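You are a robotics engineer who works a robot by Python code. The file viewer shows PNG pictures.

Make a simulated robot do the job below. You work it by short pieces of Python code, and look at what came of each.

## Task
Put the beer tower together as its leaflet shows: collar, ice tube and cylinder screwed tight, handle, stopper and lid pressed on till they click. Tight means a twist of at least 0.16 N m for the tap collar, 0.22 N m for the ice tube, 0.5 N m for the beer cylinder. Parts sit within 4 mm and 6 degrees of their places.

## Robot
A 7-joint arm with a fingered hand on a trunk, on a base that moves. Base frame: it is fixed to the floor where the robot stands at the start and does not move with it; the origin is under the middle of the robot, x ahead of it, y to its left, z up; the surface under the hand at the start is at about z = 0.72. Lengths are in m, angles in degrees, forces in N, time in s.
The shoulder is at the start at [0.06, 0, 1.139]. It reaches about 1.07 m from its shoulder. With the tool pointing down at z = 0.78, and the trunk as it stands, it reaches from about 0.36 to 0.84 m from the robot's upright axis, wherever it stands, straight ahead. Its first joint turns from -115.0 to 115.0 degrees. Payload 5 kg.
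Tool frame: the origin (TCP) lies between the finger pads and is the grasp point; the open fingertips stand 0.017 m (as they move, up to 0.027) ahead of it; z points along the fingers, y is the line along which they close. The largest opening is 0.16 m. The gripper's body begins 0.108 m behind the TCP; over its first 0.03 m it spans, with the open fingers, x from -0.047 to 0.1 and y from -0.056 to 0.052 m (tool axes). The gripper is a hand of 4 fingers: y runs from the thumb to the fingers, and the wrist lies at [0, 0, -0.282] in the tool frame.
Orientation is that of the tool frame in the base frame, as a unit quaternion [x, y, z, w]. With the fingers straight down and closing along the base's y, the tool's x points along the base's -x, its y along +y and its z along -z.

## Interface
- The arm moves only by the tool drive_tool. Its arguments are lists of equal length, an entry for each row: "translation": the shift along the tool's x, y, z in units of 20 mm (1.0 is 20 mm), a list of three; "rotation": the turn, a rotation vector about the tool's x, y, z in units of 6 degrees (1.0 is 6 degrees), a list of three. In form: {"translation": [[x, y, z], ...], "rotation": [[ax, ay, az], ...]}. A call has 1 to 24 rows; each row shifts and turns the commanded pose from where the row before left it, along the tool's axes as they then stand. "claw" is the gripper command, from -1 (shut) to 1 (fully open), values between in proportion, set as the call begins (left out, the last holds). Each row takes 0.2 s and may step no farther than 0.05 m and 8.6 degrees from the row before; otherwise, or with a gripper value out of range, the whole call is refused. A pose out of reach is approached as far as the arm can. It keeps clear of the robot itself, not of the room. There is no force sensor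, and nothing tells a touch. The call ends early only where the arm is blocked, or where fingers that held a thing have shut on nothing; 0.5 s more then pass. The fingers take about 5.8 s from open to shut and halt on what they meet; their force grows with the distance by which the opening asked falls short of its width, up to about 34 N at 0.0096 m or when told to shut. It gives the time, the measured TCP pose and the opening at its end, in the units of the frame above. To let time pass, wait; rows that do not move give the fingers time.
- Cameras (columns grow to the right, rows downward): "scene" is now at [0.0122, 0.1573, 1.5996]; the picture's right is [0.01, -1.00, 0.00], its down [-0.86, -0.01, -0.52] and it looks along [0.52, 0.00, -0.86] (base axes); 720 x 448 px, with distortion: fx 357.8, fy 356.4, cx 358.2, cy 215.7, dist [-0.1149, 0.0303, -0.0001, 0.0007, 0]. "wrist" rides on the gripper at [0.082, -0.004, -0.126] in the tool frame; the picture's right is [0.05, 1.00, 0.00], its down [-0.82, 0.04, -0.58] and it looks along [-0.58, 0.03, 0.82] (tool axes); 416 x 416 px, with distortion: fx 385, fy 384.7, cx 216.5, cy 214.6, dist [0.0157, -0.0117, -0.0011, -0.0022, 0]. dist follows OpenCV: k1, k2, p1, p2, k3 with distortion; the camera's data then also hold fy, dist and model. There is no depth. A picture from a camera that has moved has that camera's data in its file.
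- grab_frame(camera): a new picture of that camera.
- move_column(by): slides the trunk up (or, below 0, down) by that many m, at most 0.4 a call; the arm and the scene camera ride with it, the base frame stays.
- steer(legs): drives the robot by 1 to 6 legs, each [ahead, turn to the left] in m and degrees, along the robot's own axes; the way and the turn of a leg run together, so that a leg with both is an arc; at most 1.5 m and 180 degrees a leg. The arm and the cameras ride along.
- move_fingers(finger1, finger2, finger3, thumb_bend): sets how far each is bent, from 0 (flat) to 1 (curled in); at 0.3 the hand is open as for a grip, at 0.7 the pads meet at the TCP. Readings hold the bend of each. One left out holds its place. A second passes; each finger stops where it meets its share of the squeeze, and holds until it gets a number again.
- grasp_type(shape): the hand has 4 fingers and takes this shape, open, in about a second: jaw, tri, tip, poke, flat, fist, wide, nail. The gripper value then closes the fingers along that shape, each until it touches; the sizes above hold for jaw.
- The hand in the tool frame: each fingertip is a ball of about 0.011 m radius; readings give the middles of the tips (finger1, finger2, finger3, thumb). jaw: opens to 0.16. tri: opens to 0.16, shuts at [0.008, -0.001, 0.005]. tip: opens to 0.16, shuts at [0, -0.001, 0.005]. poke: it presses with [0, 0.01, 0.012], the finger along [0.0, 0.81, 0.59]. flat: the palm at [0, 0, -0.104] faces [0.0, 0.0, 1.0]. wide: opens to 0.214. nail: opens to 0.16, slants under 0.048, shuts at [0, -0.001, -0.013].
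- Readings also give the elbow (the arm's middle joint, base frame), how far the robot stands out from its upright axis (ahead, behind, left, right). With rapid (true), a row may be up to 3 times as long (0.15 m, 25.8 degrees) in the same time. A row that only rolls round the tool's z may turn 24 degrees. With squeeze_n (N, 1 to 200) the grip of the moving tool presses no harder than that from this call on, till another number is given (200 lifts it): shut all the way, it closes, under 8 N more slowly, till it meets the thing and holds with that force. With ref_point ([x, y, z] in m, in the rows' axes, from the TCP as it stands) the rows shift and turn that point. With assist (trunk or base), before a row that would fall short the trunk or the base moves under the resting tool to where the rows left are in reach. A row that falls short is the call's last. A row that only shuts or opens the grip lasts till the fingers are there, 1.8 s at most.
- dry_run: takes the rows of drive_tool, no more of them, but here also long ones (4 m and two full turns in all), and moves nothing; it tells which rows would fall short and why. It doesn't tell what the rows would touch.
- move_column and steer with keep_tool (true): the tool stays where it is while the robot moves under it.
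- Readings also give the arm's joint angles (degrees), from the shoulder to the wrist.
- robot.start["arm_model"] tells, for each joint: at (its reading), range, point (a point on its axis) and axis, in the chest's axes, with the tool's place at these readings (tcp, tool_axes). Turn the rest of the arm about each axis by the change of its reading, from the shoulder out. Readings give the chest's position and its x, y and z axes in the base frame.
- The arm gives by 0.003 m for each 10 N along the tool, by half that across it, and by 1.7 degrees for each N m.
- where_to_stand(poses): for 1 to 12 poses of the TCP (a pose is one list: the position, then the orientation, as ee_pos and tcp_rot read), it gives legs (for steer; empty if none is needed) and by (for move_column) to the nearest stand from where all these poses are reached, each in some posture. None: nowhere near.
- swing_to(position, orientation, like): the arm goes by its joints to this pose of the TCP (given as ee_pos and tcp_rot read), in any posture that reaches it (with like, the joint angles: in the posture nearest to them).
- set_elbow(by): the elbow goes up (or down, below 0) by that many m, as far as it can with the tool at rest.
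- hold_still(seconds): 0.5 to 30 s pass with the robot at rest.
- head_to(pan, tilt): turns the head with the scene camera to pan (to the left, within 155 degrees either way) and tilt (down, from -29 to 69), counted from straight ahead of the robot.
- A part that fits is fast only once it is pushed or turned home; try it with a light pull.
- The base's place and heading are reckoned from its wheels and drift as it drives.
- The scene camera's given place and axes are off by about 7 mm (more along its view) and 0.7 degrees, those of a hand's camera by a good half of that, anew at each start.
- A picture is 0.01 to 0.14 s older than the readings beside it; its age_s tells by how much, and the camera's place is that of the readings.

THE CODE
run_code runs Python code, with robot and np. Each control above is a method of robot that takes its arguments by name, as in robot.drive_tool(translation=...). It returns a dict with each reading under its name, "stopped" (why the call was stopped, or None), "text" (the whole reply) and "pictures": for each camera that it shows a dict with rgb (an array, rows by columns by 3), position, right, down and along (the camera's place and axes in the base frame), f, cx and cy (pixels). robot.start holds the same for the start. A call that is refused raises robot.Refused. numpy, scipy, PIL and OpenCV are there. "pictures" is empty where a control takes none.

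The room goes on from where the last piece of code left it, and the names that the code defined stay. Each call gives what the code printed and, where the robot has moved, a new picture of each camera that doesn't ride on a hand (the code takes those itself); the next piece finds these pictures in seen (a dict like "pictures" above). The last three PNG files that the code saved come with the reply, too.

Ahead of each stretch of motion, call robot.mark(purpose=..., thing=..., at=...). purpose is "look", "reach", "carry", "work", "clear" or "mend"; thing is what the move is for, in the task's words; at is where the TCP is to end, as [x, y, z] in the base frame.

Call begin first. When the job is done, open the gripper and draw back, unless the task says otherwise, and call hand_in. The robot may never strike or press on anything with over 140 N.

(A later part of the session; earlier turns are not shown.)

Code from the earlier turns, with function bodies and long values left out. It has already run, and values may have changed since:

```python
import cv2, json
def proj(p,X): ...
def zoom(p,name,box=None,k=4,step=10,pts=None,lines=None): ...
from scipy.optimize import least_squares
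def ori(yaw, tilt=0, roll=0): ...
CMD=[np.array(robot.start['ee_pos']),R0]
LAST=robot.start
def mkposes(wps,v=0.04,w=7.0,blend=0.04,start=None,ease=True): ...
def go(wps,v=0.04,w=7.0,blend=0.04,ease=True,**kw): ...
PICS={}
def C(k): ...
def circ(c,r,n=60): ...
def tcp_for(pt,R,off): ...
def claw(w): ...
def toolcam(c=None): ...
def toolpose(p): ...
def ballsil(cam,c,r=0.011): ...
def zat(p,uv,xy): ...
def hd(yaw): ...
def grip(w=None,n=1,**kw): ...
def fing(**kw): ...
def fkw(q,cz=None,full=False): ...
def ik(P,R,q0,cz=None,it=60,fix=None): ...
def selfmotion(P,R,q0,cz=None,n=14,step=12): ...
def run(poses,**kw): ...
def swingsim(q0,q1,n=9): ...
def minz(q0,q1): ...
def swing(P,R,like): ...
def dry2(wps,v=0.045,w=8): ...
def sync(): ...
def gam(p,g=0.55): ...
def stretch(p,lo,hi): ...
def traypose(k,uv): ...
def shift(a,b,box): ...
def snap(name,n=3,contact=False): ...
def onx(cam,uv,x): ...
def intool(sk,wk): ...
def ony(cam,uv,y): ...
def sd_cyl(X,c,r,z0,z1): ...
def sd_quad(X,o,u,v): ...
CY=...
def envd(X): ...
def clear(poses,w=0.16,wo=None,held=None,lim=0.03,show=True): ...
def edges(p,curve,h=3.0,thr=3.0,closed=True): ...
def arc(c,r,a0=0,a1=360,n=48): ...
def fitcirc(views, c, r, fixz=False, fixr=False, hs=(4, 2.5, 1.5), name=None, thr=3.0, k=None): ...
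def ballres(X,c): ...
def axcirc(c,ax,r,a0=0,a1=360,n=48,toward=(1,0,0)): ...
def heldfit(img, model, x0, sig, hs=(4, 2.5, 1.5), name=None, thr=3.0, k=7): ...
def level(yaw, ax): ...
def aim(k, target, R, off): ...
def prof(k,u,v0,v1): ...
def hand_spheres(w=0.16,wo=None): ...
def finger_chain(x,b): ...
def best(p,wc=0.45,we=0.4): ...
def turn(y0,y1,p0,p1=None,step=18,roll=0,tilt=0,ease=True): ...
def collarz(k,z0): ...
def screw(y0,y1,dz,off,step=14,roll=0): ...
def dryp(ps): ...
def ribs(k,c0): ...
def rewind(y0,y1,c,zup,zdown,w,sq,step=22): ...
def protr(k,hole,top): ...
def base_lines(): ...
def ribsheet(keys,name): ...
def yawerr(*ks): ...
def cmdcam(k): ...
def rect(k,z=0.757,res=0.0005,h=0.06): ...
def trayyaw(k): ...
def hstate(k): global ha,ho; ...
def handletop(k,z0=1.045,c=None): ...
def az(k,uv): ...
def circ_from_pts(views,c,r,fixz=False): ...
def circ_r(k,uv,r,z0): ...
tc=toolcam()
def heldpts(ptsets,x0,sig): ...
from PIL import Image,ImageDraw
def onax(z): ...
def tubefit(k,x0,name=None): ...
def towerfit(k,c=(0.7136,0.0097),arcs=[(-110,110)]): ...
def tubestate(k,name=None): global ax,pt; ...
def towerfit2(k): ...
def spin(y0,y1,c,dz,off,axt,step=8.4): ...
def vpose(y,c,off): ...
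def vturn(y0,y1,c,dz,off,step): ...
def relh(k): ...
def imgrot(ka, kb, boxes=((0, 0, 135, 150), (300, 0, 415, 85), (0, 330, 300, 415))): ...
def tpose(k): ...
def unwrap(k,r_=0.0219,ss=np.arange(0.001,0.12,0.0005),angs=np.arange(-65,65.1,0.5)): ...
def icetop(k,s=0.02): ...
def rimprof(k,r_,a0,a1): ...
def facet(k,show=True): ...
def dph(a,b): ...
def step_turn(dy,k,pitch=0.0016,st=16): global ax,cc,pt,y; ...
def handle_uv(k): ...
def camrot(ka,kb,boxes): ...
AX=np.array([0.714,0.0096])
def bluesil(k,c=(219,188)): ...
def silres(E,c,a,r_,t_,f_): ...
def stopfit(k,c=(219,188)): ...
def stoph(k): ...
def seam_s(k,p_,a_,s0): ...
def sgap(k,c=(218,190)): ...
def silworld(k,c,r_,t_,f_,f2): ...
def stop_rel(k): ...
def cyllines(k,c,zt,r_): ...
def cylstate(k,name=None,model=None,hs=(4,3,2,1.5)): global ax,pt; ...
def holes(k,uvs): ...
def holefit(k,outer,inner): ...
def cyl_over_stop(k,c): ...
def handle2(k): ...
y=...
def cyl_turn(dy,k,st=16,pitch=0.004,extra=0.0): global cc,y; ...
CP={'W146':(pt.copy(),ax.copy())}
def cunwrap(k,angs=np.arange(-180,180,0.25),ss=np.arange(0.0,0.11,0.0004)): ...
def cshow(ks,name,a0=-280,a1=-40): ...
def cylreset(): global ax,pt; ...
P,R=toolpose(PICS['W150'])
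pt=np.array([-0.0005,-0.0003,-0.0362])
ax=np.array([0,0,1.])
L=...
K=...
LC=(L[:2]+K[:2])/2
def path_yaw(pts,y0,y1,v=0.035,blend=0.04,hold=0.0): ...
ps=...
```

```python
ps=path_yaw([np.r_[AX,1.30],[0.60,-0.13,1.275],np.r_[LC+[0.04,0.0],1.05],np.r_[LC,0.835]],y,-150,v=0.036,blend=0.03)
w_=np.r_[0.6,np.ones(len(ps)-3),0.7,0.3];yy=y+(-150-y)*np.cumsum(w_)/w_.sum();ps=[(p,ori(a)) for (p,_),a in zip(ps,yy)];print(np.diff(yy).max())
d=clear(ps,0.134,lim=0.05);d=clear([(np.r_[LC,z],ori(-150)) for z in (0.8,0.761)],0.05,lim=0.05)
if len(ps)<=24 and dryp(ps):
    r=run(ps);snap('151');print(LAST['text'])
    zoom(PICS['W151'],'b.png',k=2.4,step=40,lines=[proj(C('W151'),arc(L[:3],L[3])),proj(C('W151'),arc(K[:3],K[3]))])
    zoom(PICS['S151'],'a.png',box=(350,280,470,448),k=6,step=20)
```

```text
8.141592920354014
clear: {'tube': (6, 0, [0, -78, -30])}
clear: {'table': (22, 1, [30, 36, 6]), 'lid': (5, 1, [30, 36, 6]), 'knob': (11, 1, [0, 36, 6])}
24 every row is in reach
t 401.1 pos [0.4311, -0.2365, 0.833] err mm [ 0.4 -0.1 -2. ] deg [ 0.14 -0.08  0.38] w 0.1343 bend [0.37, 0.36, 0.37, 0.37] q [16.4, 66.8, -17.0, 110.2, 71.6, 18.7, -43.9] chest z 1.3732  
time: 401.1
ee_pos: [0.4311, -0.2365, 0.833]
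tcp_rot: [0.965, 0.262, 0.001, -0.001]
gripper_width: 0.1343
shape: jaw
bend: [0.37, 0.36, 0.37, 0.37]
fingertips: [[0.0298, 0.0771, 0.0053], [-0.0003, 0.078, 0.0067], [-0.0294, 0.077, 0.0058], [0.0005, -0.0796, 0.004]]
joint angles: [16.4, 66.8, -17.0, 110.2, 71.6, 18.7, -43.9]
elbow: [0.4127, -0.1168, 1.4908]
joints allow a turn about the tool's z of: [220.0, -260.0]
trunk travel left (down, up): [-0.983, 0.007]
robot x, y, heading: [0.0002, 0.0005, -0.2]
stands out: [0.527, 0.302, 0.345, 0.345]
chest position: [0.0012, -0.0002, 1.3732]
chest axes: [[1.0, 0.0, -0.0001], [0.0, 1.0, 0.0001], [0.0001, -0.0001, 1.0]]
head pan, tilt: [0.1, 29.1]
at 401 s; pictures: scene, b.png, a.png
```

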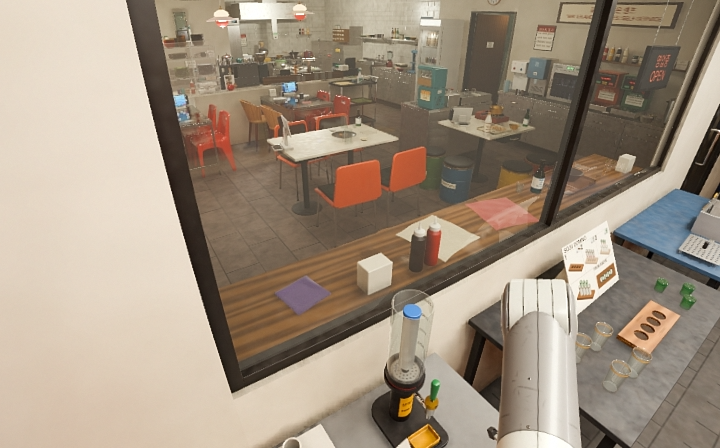

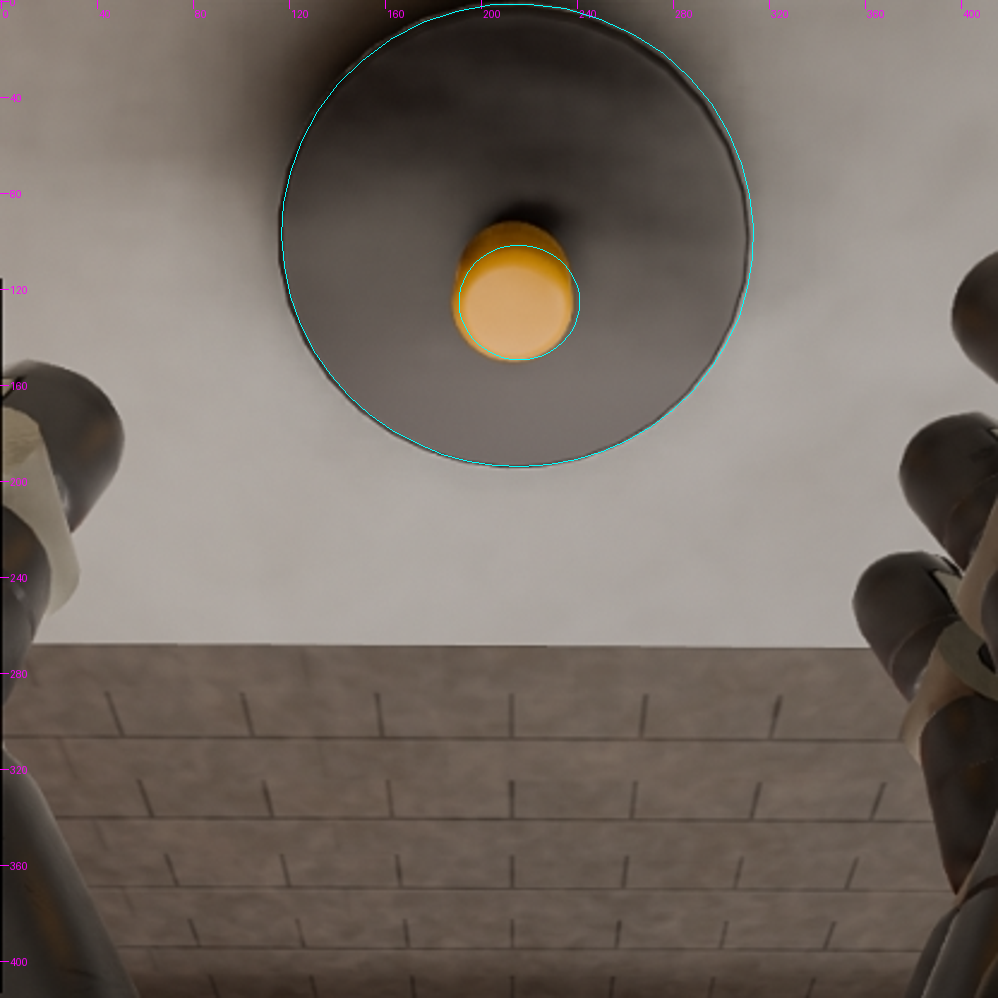

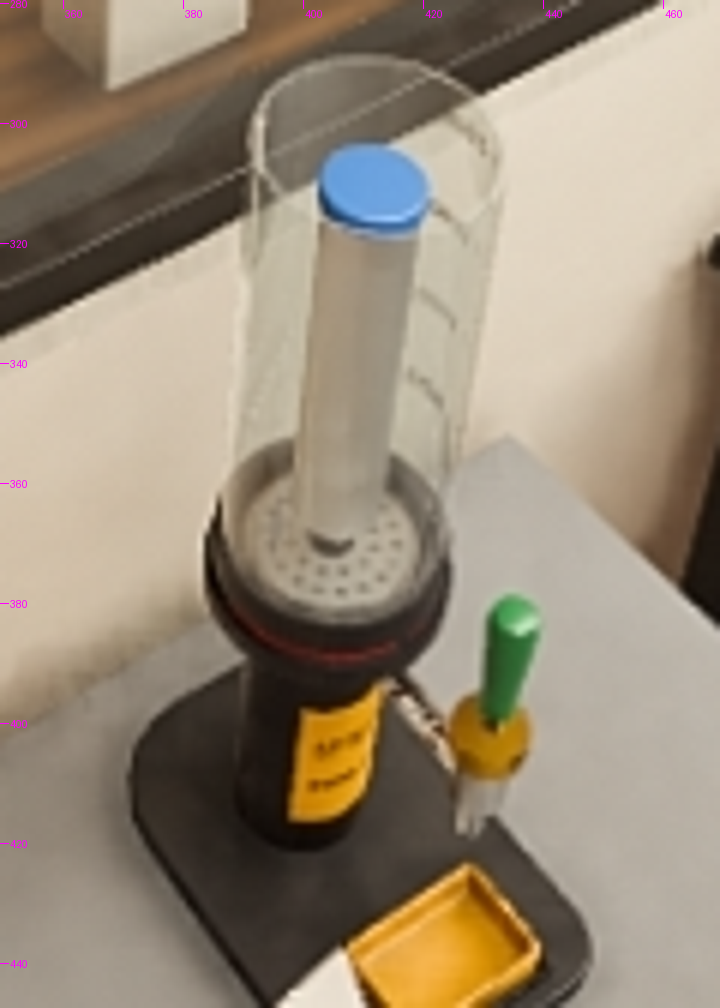

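```python
l=fitcirc([('W151',[(60,300)])],np.r_[LC,0.738],0.0582,fixz=True,hs=(3,2,1.5))
k_=fitcirc([('W151',[(90,270)])],np.r_[l[:2],0.760],0.014,fixz=True,hs=(3,2,1.5))
kb=fitcirc([('W151',[(-70,70)])],np.r_[l[:2],0.7385],k_[3],fixz=True,fixr=True,hs=(3,2,1.5))
RK=ori(-150,0,1.5)
e=aim('W151',np.r_[l[:2],0.7555],RK,[0,0.0,0.005])
ps=[(e+[0,0,d],RK) for d in (0.064,0.05,0.036,0.022,0.011,0.004,0)]
if dryp(ps):
    r=run(ps,claw=claw(0.046));snap('152',contact=True);print(LAST['fingertips'])
    l2=fitcirc([('W152',[(130,230),(-60,-20)])],l[:3],l[3],fixz=True,fixr=True,hs=(4,3,2,1.5))
    k2=fitcirc([('W152',[(90,270)])],np.r_[l2[:2],0.760],0.014,fixz=True,hs=(4,3,2,1.5))
    P,R=toolpose(PICS['W152']);print(R.inv().apply(np.r_[l2[:2],0.755]-P),R.inv().apply(k2[:3]-P))
    zoom(PICS['W152'],'b.png',k=2.4,step=40,lines=[proj(C('W152'),arc(l2[:3],l2[3])),proj(C('W152'),arc(k2[:3],k2[3])),proj(C('W152'),arc(l2[:3],k2[3]))])
```

```text
circle [ 0.4291 -0.2361  0.738   0.0587] n [40] med 0.09
circle [ 0.4291 -0.236   0.76    0.0139] n [30] med 0.07
circle [ 0.4281 -0.2366  0.7385  0.0139] n [23] med 0.08
7 every row is in reach
t 402.9 pos [0.4291, -0.2368, 0.7606] err mm [ 0.3 -1.3 -1.4] deg [ 0.12 -0.16  0.27] w 0.0511 bend [0.58, 0.58, 0.58, 0.56] q [22.3, 76.0, -10.0, 103.7, 92.4, 10.3, -62.4] chest z 1.3746  
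[[0.0301, 0.0341, 0.0059], [0.0006, 0.0343, 0.0065], [-0.0307, 0.0343, 0.0059], [0.0, -0.0413, 0.004]]
circle [ 0.4308 -0.2368  0.738   0.0587] n [19] med 0.18
circle [ 0.4301 -0.2369  0.76    0.0137] n [30] med 0.09
[0.0007 0.0003 0.0063] [0.0001 0.0001 0.0013]
at 403 s; pictures: scene, b.png
```

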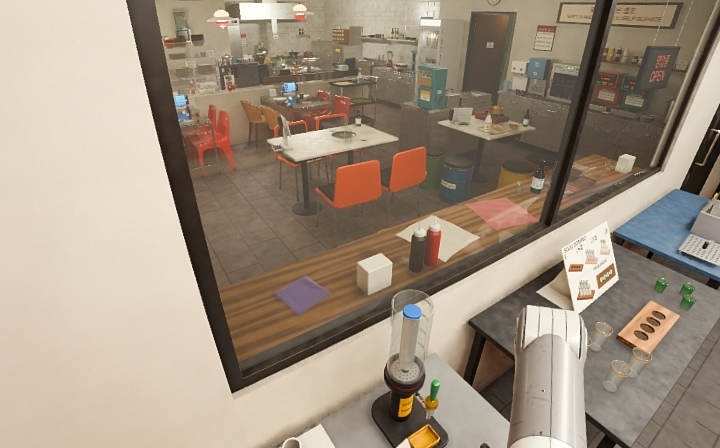

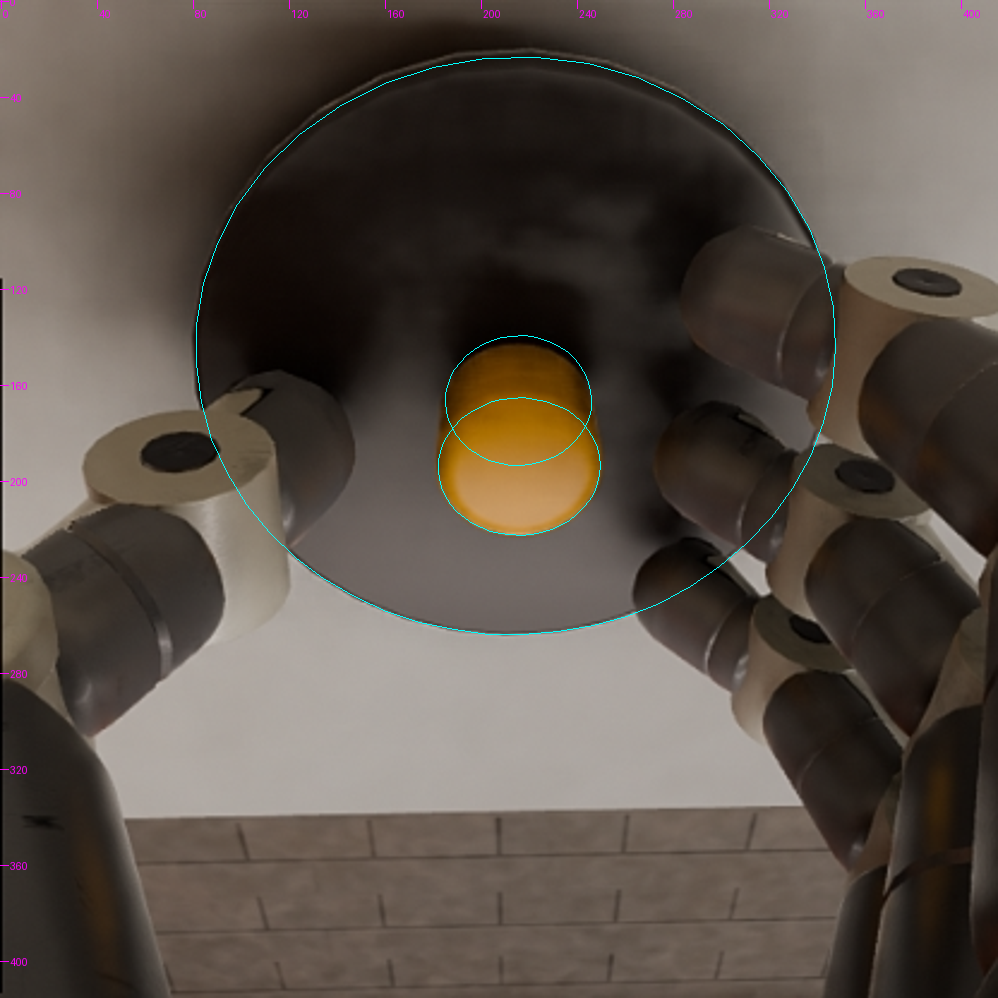

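```python
RK=ori(-150,0,-0.5);e=CMD[0]+[0,0,0.0008]
r=run([(e,RK)],claw=claw(0.017),squeeze_n=14)
r=grip(0.017)
snap('153',contact=True)
zoom(PICS['W153'],'a.png',k=2.4,step=40)
```

```text
t 403.6 pos [0.4293, -0.2361, 0.7616] err mm [ 0.5 -0.6 -1.2] deg [-0.13 -0.05  0.38] w 0.0243 bend [0.65, 0.64, 0.65, 0.63] q [22.3, 76.0, -10.6, 102.5, 76.6, 12.2, -47.7] chest z 1.3743  
t 404.3 pos [0.4295, -0.2361, 0.7618] err mm [ 0.7 -0.6 -1. ] deg [-0.21 -0.19  0.38] w 0.022 bend [0.7, 0.64, 0.7, 0.64] q [22.3, 76.0, -10.5, 102.6, 76.8, 12.0, -48.0] chest z 1.3743  
  tips [[0.0298, 0.0126, 0.0042], [-0.0004, 0.0231, 0.0062], [-0.0297, 0.0134, 0.0045], [-0.0006, -0.0222, 0.0026]]
at 404 s; pictures: scene, a.png
```

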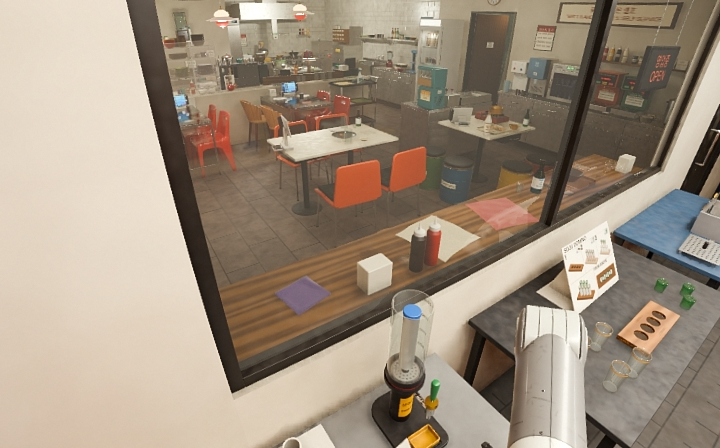

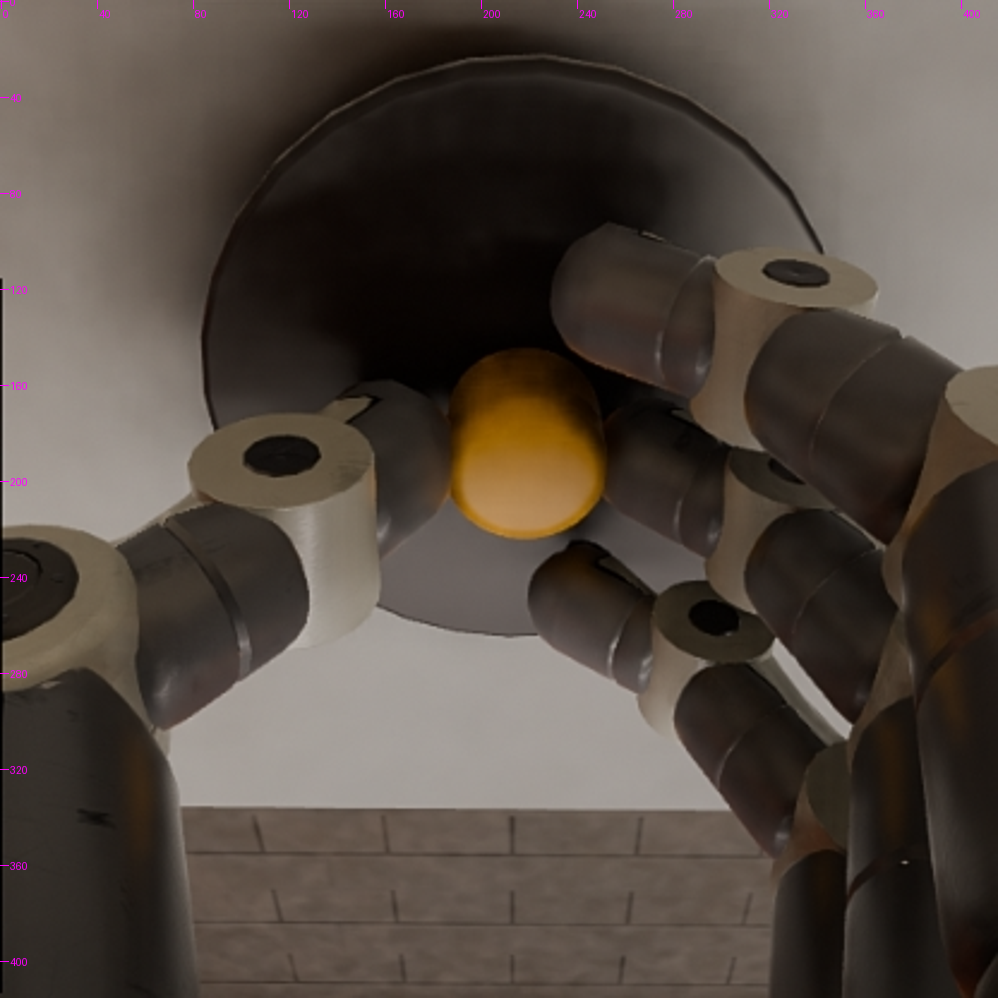

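```python
robot.mark(purpose='carry',thing='lid',at=[AX[0],AX[1],1.258])
e=CMD[0].copy()
r=run([(e+[0,0,d],RK) for d in (0.004,0.013,0.025)]);print(LAST['fingertips'])
snap('154')
# calibrate the lid's model where it lay flat
P,R=toolpose(PICS['W152']);a0=R.inv().apply([0,0,-1.])
lt=fitcirc([('W152',[(130,230)]),('W151',[(100,260)])],l[:3],l[3],hs=(3,2,1.5))
lb=fitcirc([('W152',[(-85,60)])],np.r_[l2[:2],0.734],0.0587,fixr=True,hs=(3,2,1.5),name='c.png')
LM=[(0,0.0587,[(150,215)]),(0.004,0.0587,[(-85,60)]),(-0.021,0.0138,[(110,250)]),(-0.002,0.0138,[(-60,30)])]
p0,a_=heldfit(PICS['W152'],LM,list(R.inv().apply(l2[:3]-P))+list(a0[:2]),[.01,.01,.01,.2,.2],hs=(4,2.5,1.5));print('true lean',np.degrees(a0[:2]),'world',P+R.apply(p0))
p1,a1=heldfit(PICS['W153'],LM,list(p0+[0,0.001,0])+[0.,0.],[.01,.01,.01,.2,.2],hs=(5,4,2.5,1.5))
pt,ax=heldfit(PICS['W154'],LM,list(p1)+list(a1[:2]),[.01,.01,.01,.2,.2],hs=(5,4,2.5,1.5),name='a.png')
zoom(PICS['W154'],'b.png',k=2.4,step=40)
```

```text
t 405.4 pos [0.4278, -0.2345, 0.7867] err mm [-1.   1.  -1.1] deg [-0.13 -0.05  0.38] w 0.0194 bend [0.7, 0.64, 0.7, 0.64] q [21.4, 72.5, -11.5, 105.8, 75.3, 13.1, -46.9] chest z 1.3742  
[[0.0305, 0.012, 0.0032], [-0.0004, 0.0231, 0.0062], [-0.0297, 0.0118, 0.0041], [0.0002, -0.0216, 0.0041]]
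circle [ 0.4278 -0.2369  0.7338  0.0598] n [9, 26] med 0.16
circle [ 0.431  -0.2365  0.7371  0.0587] n [20] med 0.11
held [ 0.0009 -0.0004  0.0217] lean [ 1.2358 -1.5078] [(13, -0.03, 0.11), (22, 0.06, 0.21), (28, -0.05, 0.27), (18, 0.01, 0.14)]
true lean [-0.1866 -1.558 ] world [ 0.4309 -0.2365  0.7396]
held [0.0002 0.0008 0.0217] lean [ 1.4335 -1.5051] [(10, 0.01, 0.2), (22, 0.05, 0.34), (28, -0.04, 0.23), (18, 0.05, 0.08)]
held [0.0002 0.001  0.0224] lean [ 1.3759 -3.103 ] [(8, 0.02, 0.28), (27, 0.0, 0.26), (27, -0.03, 0.16), (16, 0.01, 0.08)]
at 405 s; pictures: scene, c.png, a.png, b.png
```

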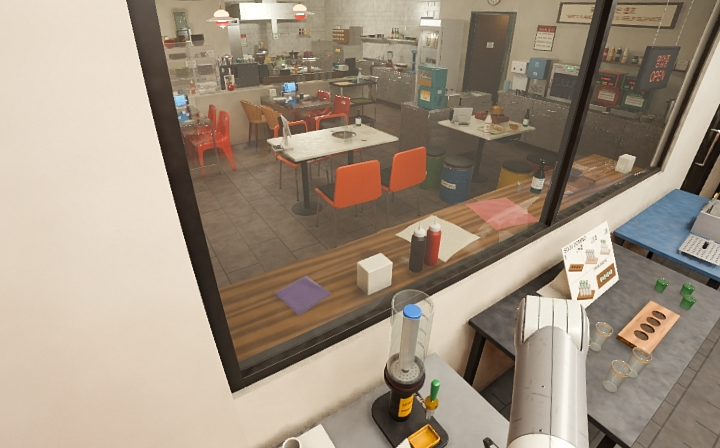

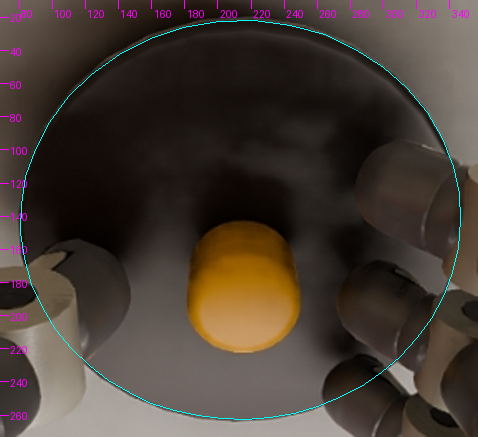

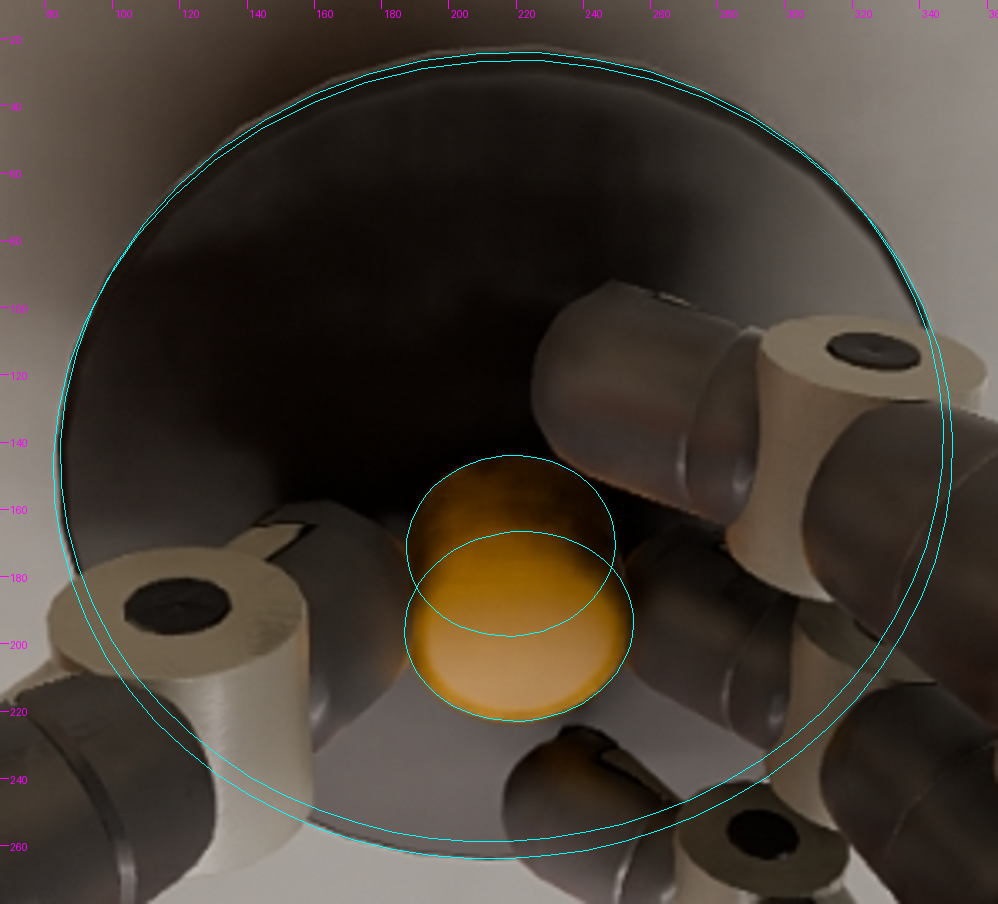

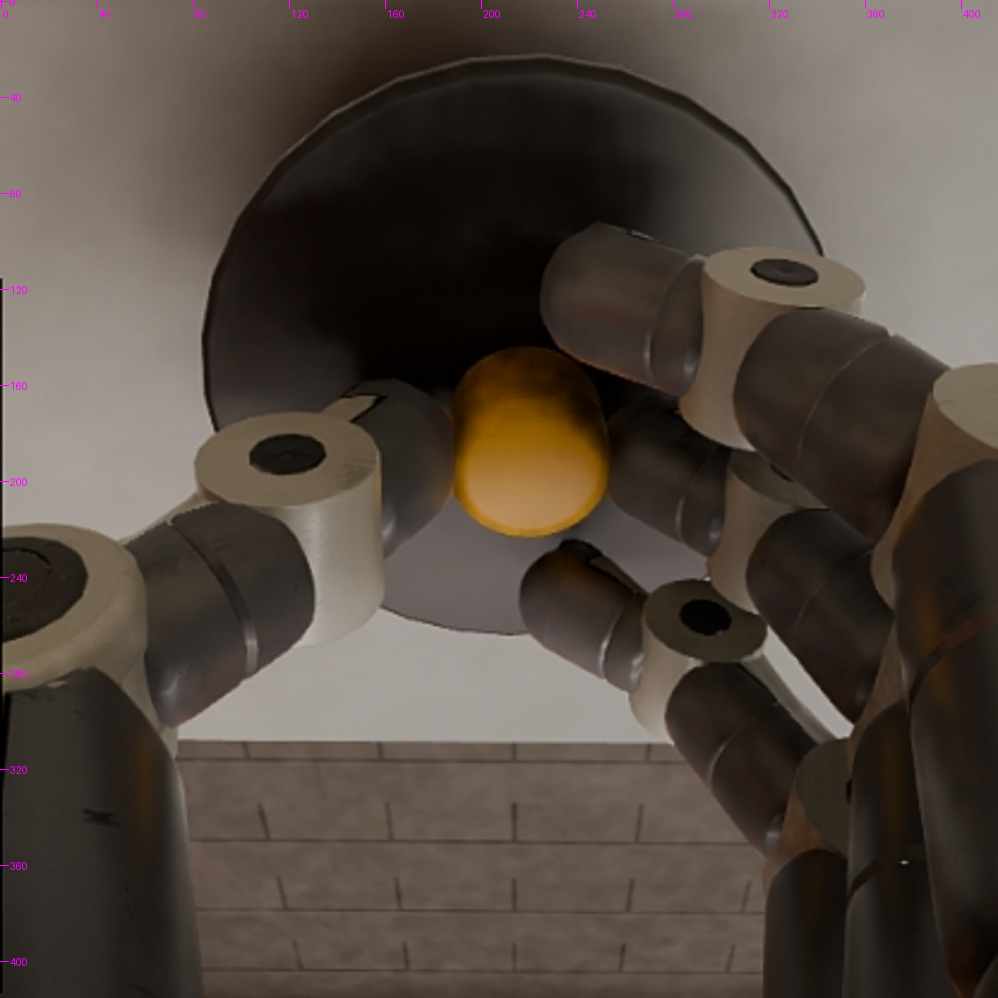

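```python
LB=np.array([np.tan(np.radians(1.42)),0,0])
axl=ax-LB;axl/=np.linalg.norm(axl)
CY.pop('lid',None);CY.pop('knob',None)
RL=level(-10,axl);off=pt+axl*0.018
e=tcp_for(np.r_[AX,1.231+0.03],RL,off)
wps=[(np.r_[LC+[0.01,0],0.9],level(-135,axl)),(np.r_[LC+[0.05,0.01],1.10],level(-95,axl)),([0.59,-0.13,1.315],level(-42,axl)),(e+[0,0,0.014],level(-11,axl)),(e,RL)]
ps=mkposes(wps,0.037,7.5,0.04);print(len(ps))
lidsp=[np.r_[pt+axl*0.009+0.05*np.array([np.cos(a),np.sin(a),0]),0.01] for a in np.arange(0,6.28,0.2)]
d=clear(mkposes(wps,0.008,2,0.04),0.025,held=lidsp,lim=0.06)
if len(ps)<=24 and dryp(ps):
    r=run(ps);snap('155');print(LAST['fingertips'])
    pt,ax=heldfit(PICS['W155'],LM,list(pt)+list(ax[:2]),[.01,.01,.01,.2,.2],hs=(5,4,2.5,1.5),name='a.png')
    zoom(PICS['W155'],'b.png',k=2.4,step=40,lines=[proj(C('W155'),arc(np.r_[AX,1.231],0.0551))])
```

```text
23
clear: {'table': (27, 0, [-1, 51, 31]), 'tube': (26, 98, [-5, -49, 31])}
23 every row is in reach
t 410.4 pos [0.7144, 0.0059, 1.2998] err mm [ 0.6 -1.5 -1.5] deg [ 0.1  -0.14  0.24] w 0.0192 bend [0.69, 0.64, 0.69, 0.64] q [-8.3, 37.5, -14.9, 70.5, -12.5, 86.7, -112.9] chest z 1.3749  
[[0.0299, 0.0139, 0.0055], [-0.0007, 0.0222, 0.0073], [-0.0303, 0.0136, 0.0048], [0.0, -0.0235, 0.0045]]
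held [0.0004 0.0001 0.0228] lean [ 1.8705 -1.9709] [(7, -0.06, 0.23), (23, 0.11, 0.24), (28, -0.1, 0.17), (18, -0.28, 0.28)]
at 410 s; pictures: scene, a.png, b.png
```

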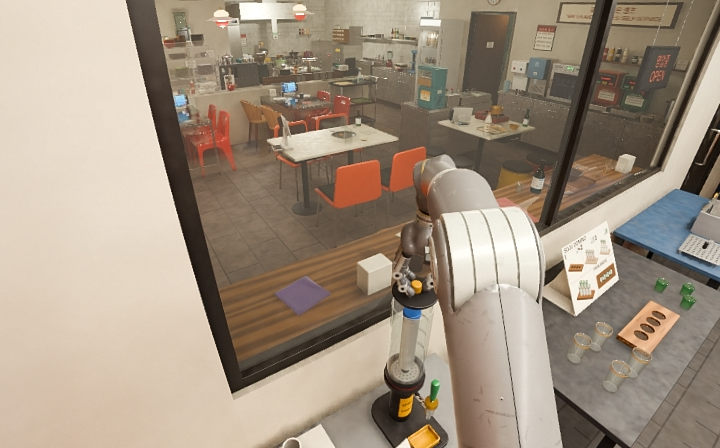

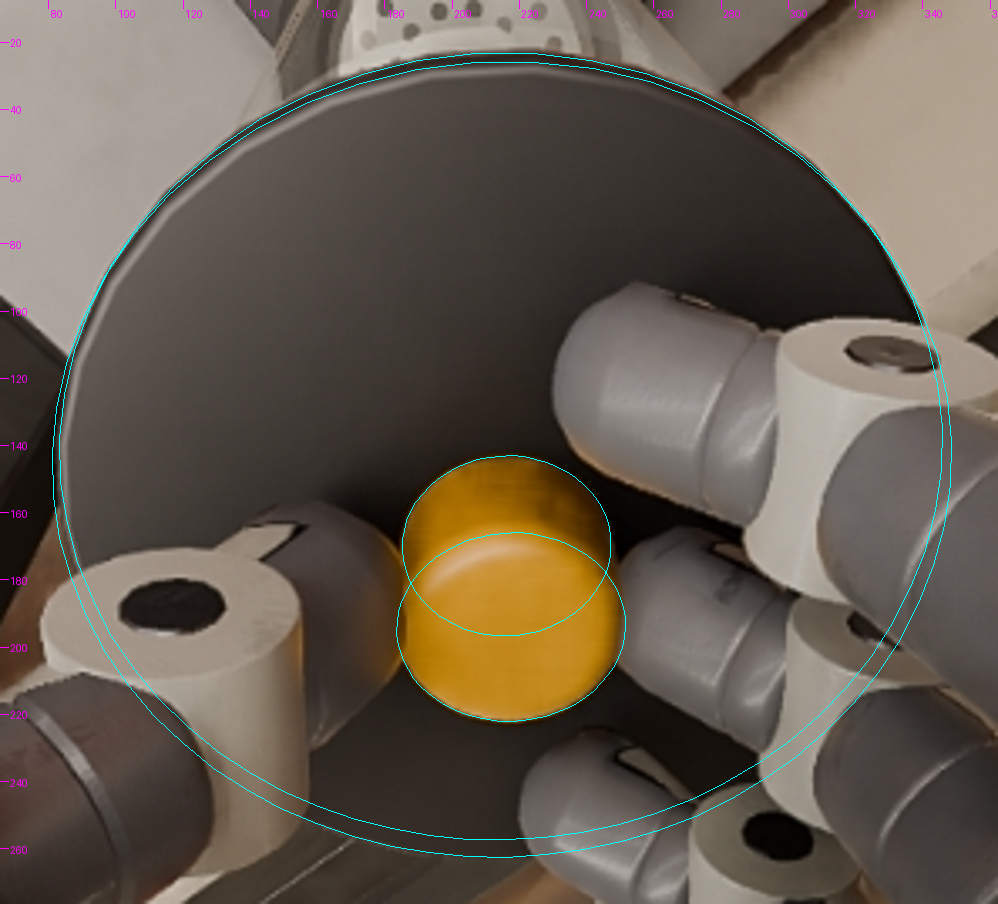

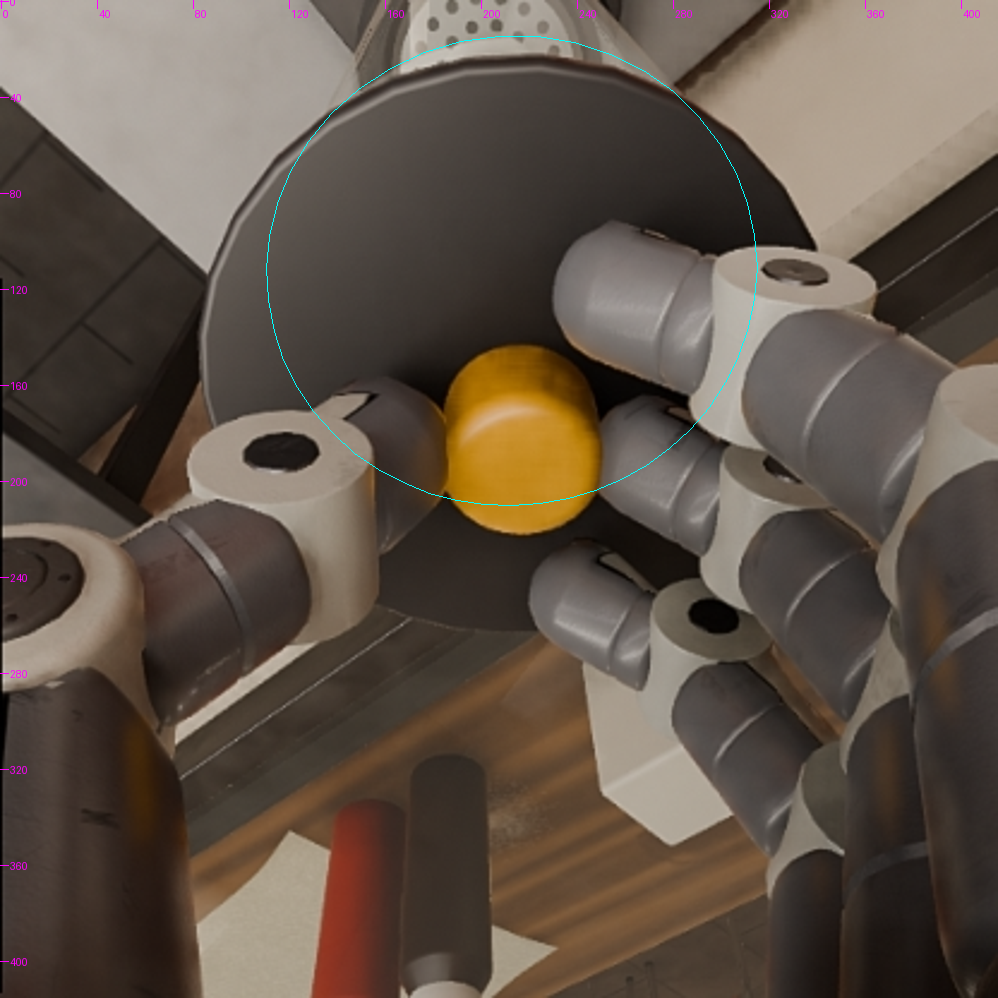

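```python
a=fitcirc([('W155',[(-38,38)])],np.r_[AX,1.231],0.0551,fixz=True,fixr=True,hs=(3,2,1.5),thr=0.8)
def sides(k,c,zs,r_=0.0551):
    cam=C(k);o=np.array(cam['position'])[:2];d=o-c;D=np.linalg.norm(d);b=np.arctan2(d[1],d[0]);out=[]
    for s in (-1,1):
        t=b+s*np.arccos(r_/D);out.append(proj(cam,np.array([np.r_[c+r_*np.array([np.cos(t),np.sin(t)]),z] for z in zs])))
    return out
p=dict(PICS['W155']);p['rgb']=np.clip((p['rgb'].astype(float)-90)*2.6,0,255).astype(np.uint8)
zoom(p,'a.png',box=(120,0,310,60),k=7,step=20)
zoom(p,'b.png',box=(120,0,310,60),k=7,step=20,lines=[proj(C('W155'),arc(a[:3],0.0551))]+sides('W155',a[:2],np.linspace(1.0,1.231,10)))
P,R=toolpose(PICS['W155']);axl=ax-LB;axl/=np.linalg.norm(axl);print(P+R.apply(pt+axl*0.018),np.degrees(R.apply(axl)[:2]))
zoom(PICS['S155'],'c.png',box=(375,255,455,335),k=10,step=10,lines=[proj(C('S155'),arc(P+R.apply(pt),0.0587)),proj(C('S155'),arc(np.r_[0.7137,0.009,1.231],0.0551))])
```

```text
circle [0.7144 0.0097 1.231  0.0551] n [10] med 0.13
[0.7138 0.0087 1.2591] [-0.2409  1.2918]
at 410 s; pictures: a.png, b.png, c.png
```

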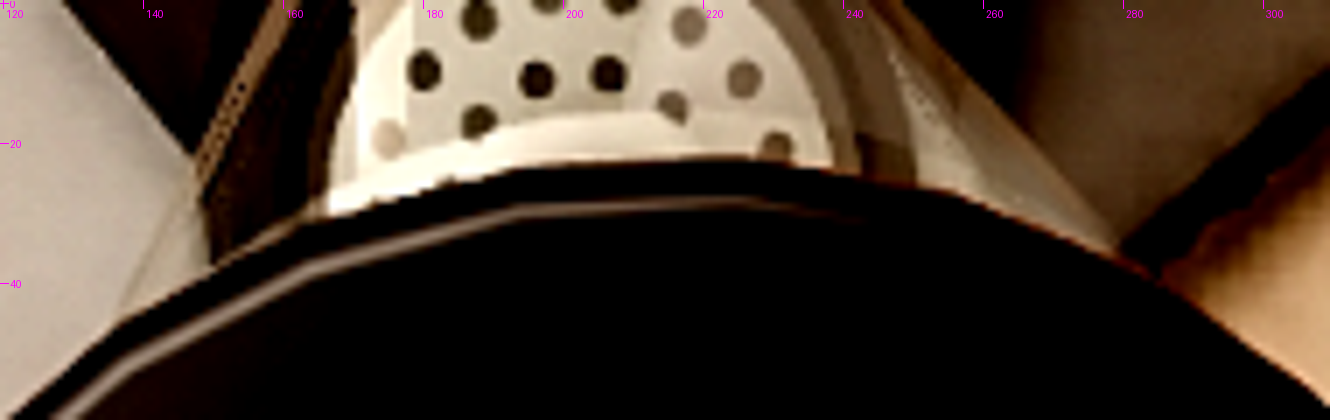

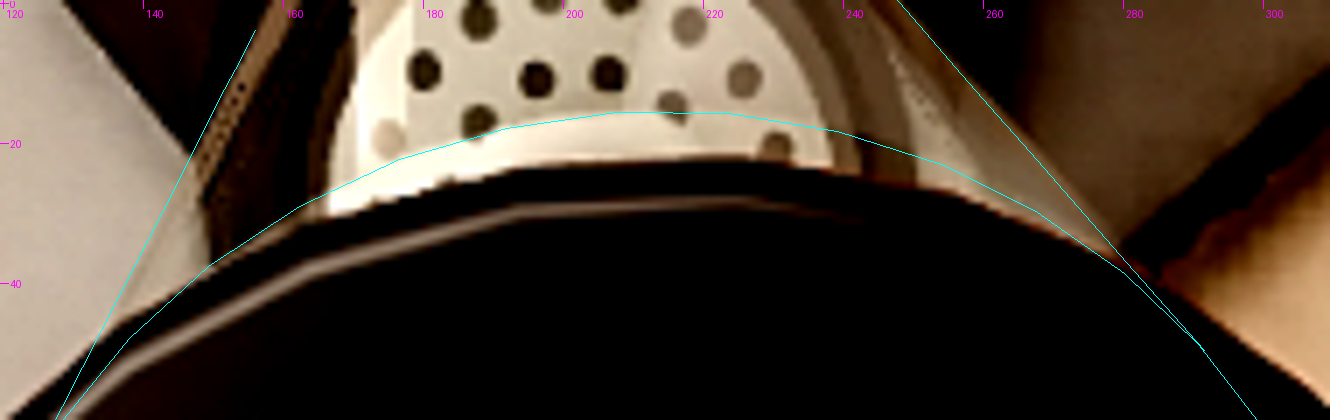

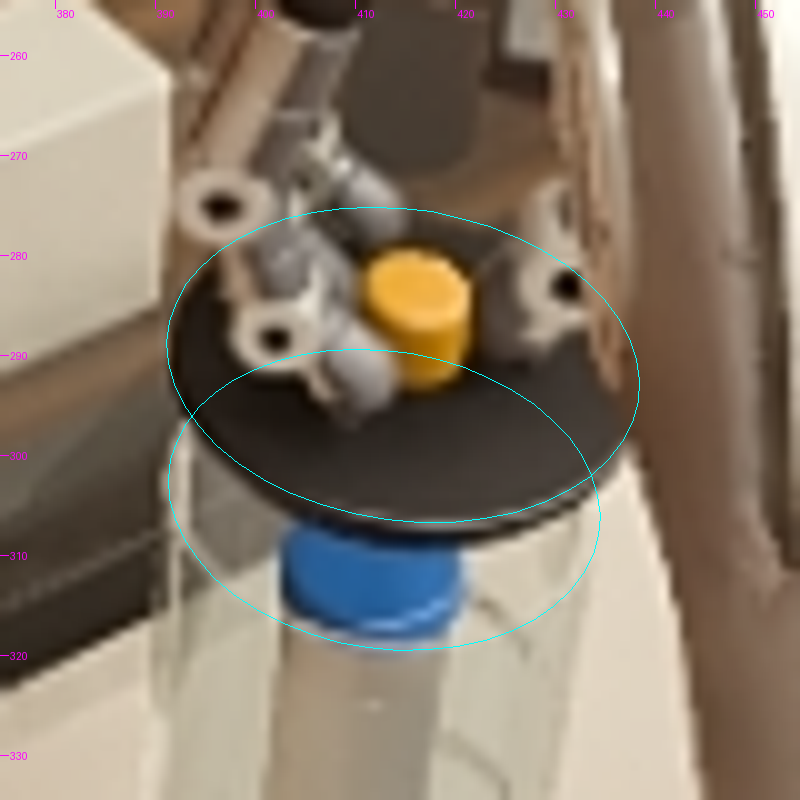

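```python
RL=level(-10,axl);off=pt+axl*0.018
e=aim('W155',[0.7146,0.0097,1.2345],RL,off)
r=go([(e,RL)],v=0.009,w=2)
def sidefit(k,zs=np.linspace(1.0,1.2,60)):
    c=AX.copy()
    for h in (4,2.5,1.5):
        E=[]
        for Ls in sides(k,c,zs):
            lidc=proj(tc,axcirc(pt+ax*0.004,ax,0.0615,0,360,90)).astype(np.float32)
            m=np.array([cv2.pointPolygonTest(lidc,(float(u),float(v)),False)<0 and v>3 for u,v in Ls]);E.append(edges(PICS[k],Ls[m],h,1.0) if m.sum()>3 else np.zeros((0,2)))
        def f(x):
            out=[]
            for Ls,e_ in zip(sides(k,x,zs[[0,-1]]),E):
                t=Ls[1]-Ls[0];t/=np.linalg.norm(t);out+=list((e_-Ls[0])@[t[1],-t[0]]) if len(e_) else []
            return np.r_[out,(x-AX)*100]
        s=least_squares(f,c,x_scale=.001,loss='soft_l1',f_scale=.3);c=s.x
    print(k,'axis by sides',c,[len(e_) for e_ in E],np.median(abs(s.fun)).round(2));return c
sidefit('W155')
def lidstate(k,name=None):
    global pt,ax,axl
    pt,ax=heldfit(PICS[k],LM,list(pt)+list(ax[:2]),[.01,.01,.01,.2,.2],hs=(5,4,2.5,1.5),name=name);axl=ax-LB;axl/=np.linalg.norm(axl)
    P,R=toolpose(PICS[k]);print(' lid edge centre',P+R.apply(pt),'plug end',P+R.apply(pt+axl*0.018),'lean',np.degrees(R.apply(axl)[:2]))
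snap('156');lidstate('W156');c=sidefit('W156')
p=dict(PICS['W156']);p['rgb']=np.clip((p['rgb'].astype(float)-60)*2,0,255).astype(np.uint8)
zoom(p,'b.png',box=(120,0,310,60),k=7,step=20,lines=sides('W156',c,np.linspace(1.0,1.231,10)))
zoom(PICS['S156'],'c.png',box=(375,255,455,335),k=10,step=10)
```

```text
t 412.0 pos [0.7137, 0.011, 1.2765] err mm [-0.7  1.8 -0.2] deg [0.14 0.03 0.13] w 0.0192 bend [0.69, 0.64, 0.69, 0.64] q [-9.2, 38.2, -14.9, 72.8, -11.8, 82.4, -110.5] chest z 1.3749  
W155 axis by sides [0.7141 0.0102] [28, 38] 0.07
held [0.0004 0.0001 0.0228] lean [ 1.9182 -1.9885] [(6, -0.1, 0.3), (23, 0.12, 0.28), (28, -0.08, 0.15), (18, -0.28, 0.28)]
 lid edge centre [0.7141 0.0101 1.2539] plug end [0.7141 0.0101 1.2359] lean [ 0.0341 -0.0072]
W156 axis by sides [0.7136 0.0092] [29, 28] 0.11
at 412 s; pictures: scene, b.png, c.png
```

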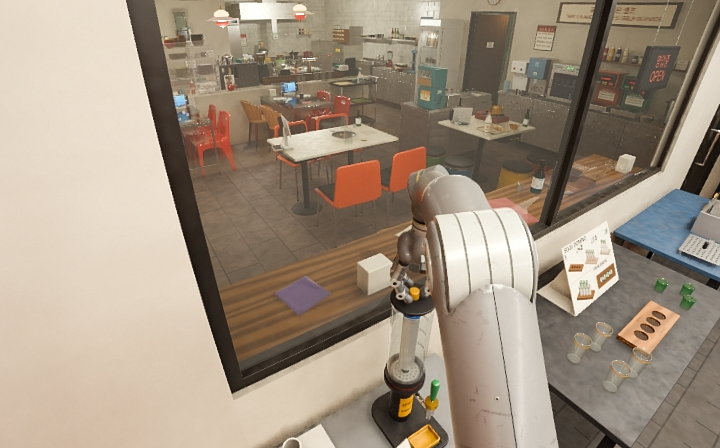

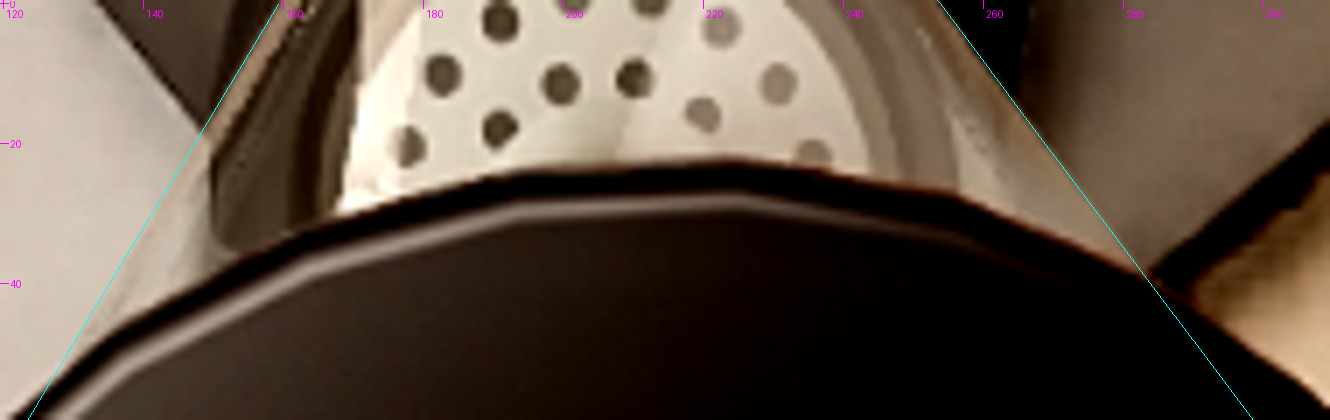

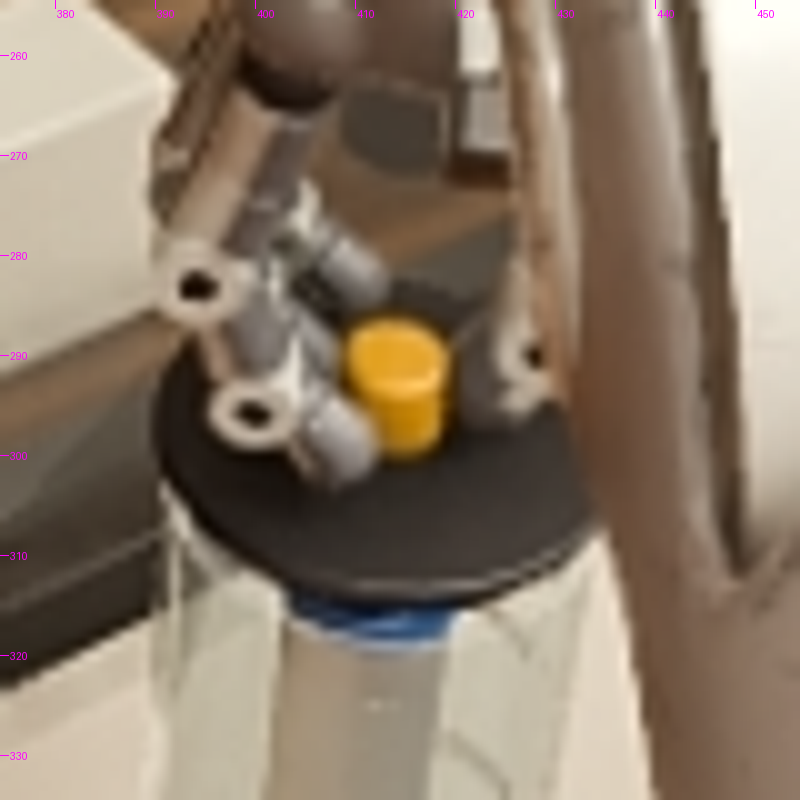

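```python
e=CMD[0]+[-0.0003,-0.0008,0]
r=run([(e+[0,0,-d],RL) for d in (0.002,0.0055,0.009,0.013)])
snap('157',contact=True);lidstate('W157');c=sidefit('W157');print(LAST['fingertips'])
print(shift(PICS['S156'],PICS['S157'],(405,283,424,310)))
zoom(PICS['S157'],'c.png',box=(375,255,455,335),k=10,step=10)
```

```text
t 413.2 pos [0.7149, 0.0087, 1.2643] err mm [0.8 0.3 0.6] deg [-0.   -0.3   0.24] w 0.0192 bend [0.69, 0.64, 0.69, 0.64] q [-9.0, 38.9, -14.6, 73.5, -11.1, 80.5, -110.0] chest z 1.375  
held [0.0016 0.0001 0.0204] lean [ 1.6623 -2.0771] [(4, 0.16, 0.25), (29, 0.22, 0.33), (28, -0.19, 0.19), (18, -0.52, 0.52)]
 lid edge centre [0.7144 0.0097 1.2435] plug end [0.7145 0.0097 1.2255] lean [ 0.4095 -0.1569]
W157 axis by sides [0.7154 0.011 ] [25, 30] 0.1
[[0.0299, 0.0139, 0.0055], [-0.0007, 0.0222, 0.0073], [-0.0303, 0.0136, 0.0048], [0.0, -0.0235, 0.0045]]
(array([-0.02,  3.15], dtype=float32), 0.967)
at 413 s; pictures: scene, c.png
```

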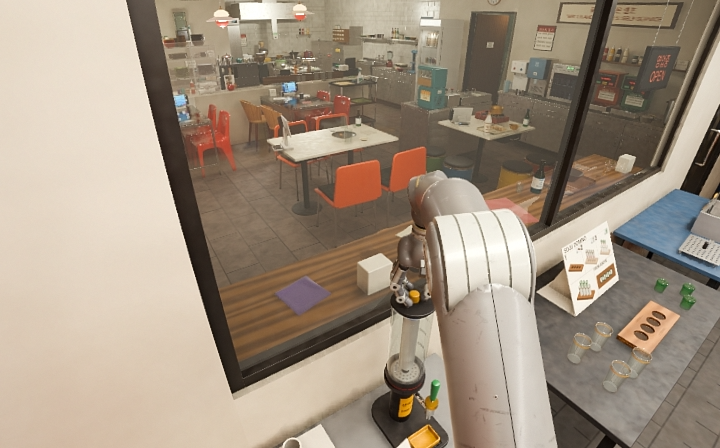

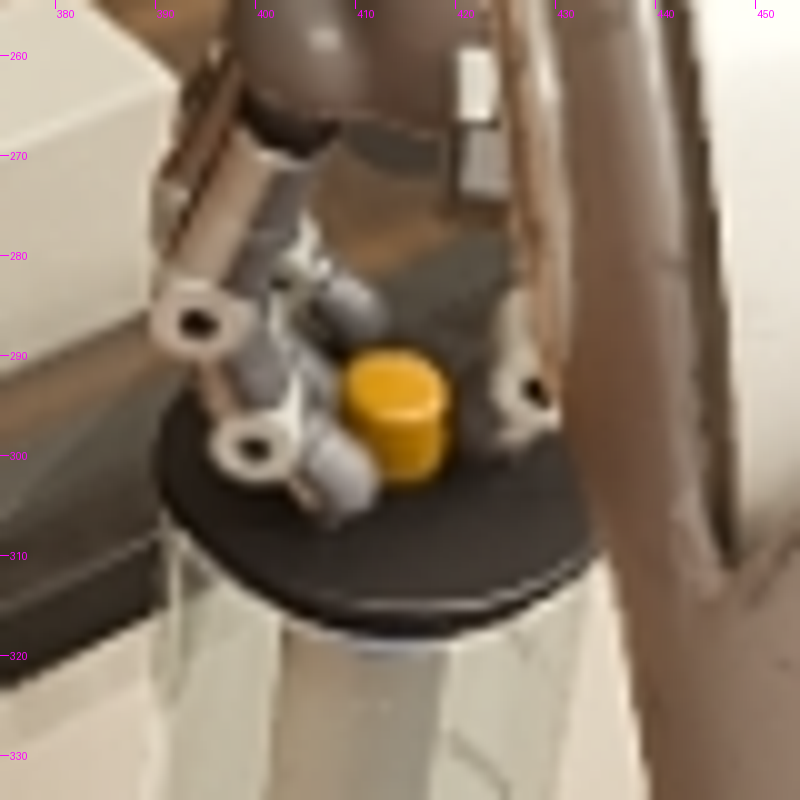

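```python
for b in [(186,195,250,228),(190,138,245,160),(75,90,110,170),(290,40,340,95),(160,250,220,270),(185,18,250,34)]: print(b,shift(PICS['W156'],PICS['W157'],b))
A=np.concatenate([PICS['W156']['rgb'][0:290,60:370],PICS['W157']['rgb'][0:290,60:370]],1)
Image.fromarray(np.clip(255*(A/255.)**0.7,0,255).astype(np.uint8)).resize((1550,725),Image.BICUBIC).save('a.png')
```

```text
(186, 195, 250, 228) (array([0.29, 1.12], dtype=float32), 0.996)
(190, 138, 245, 160) (array([0.18, 0.03], dtype=float32), 0.989)
(75, 90, 110, 170) (array([-2.66, -0.27], dtype=float32), 0.959)
(290, 40, 340, 95) (array([ 2.83, -1.09], dtype=float32), 0.998)
(160, 250, 220, 270) None
(185, 18, 250, 34) (array([ 1.23, -0.96], dtype=float32), 0.939)
at 413 s; pictures: a.png
```

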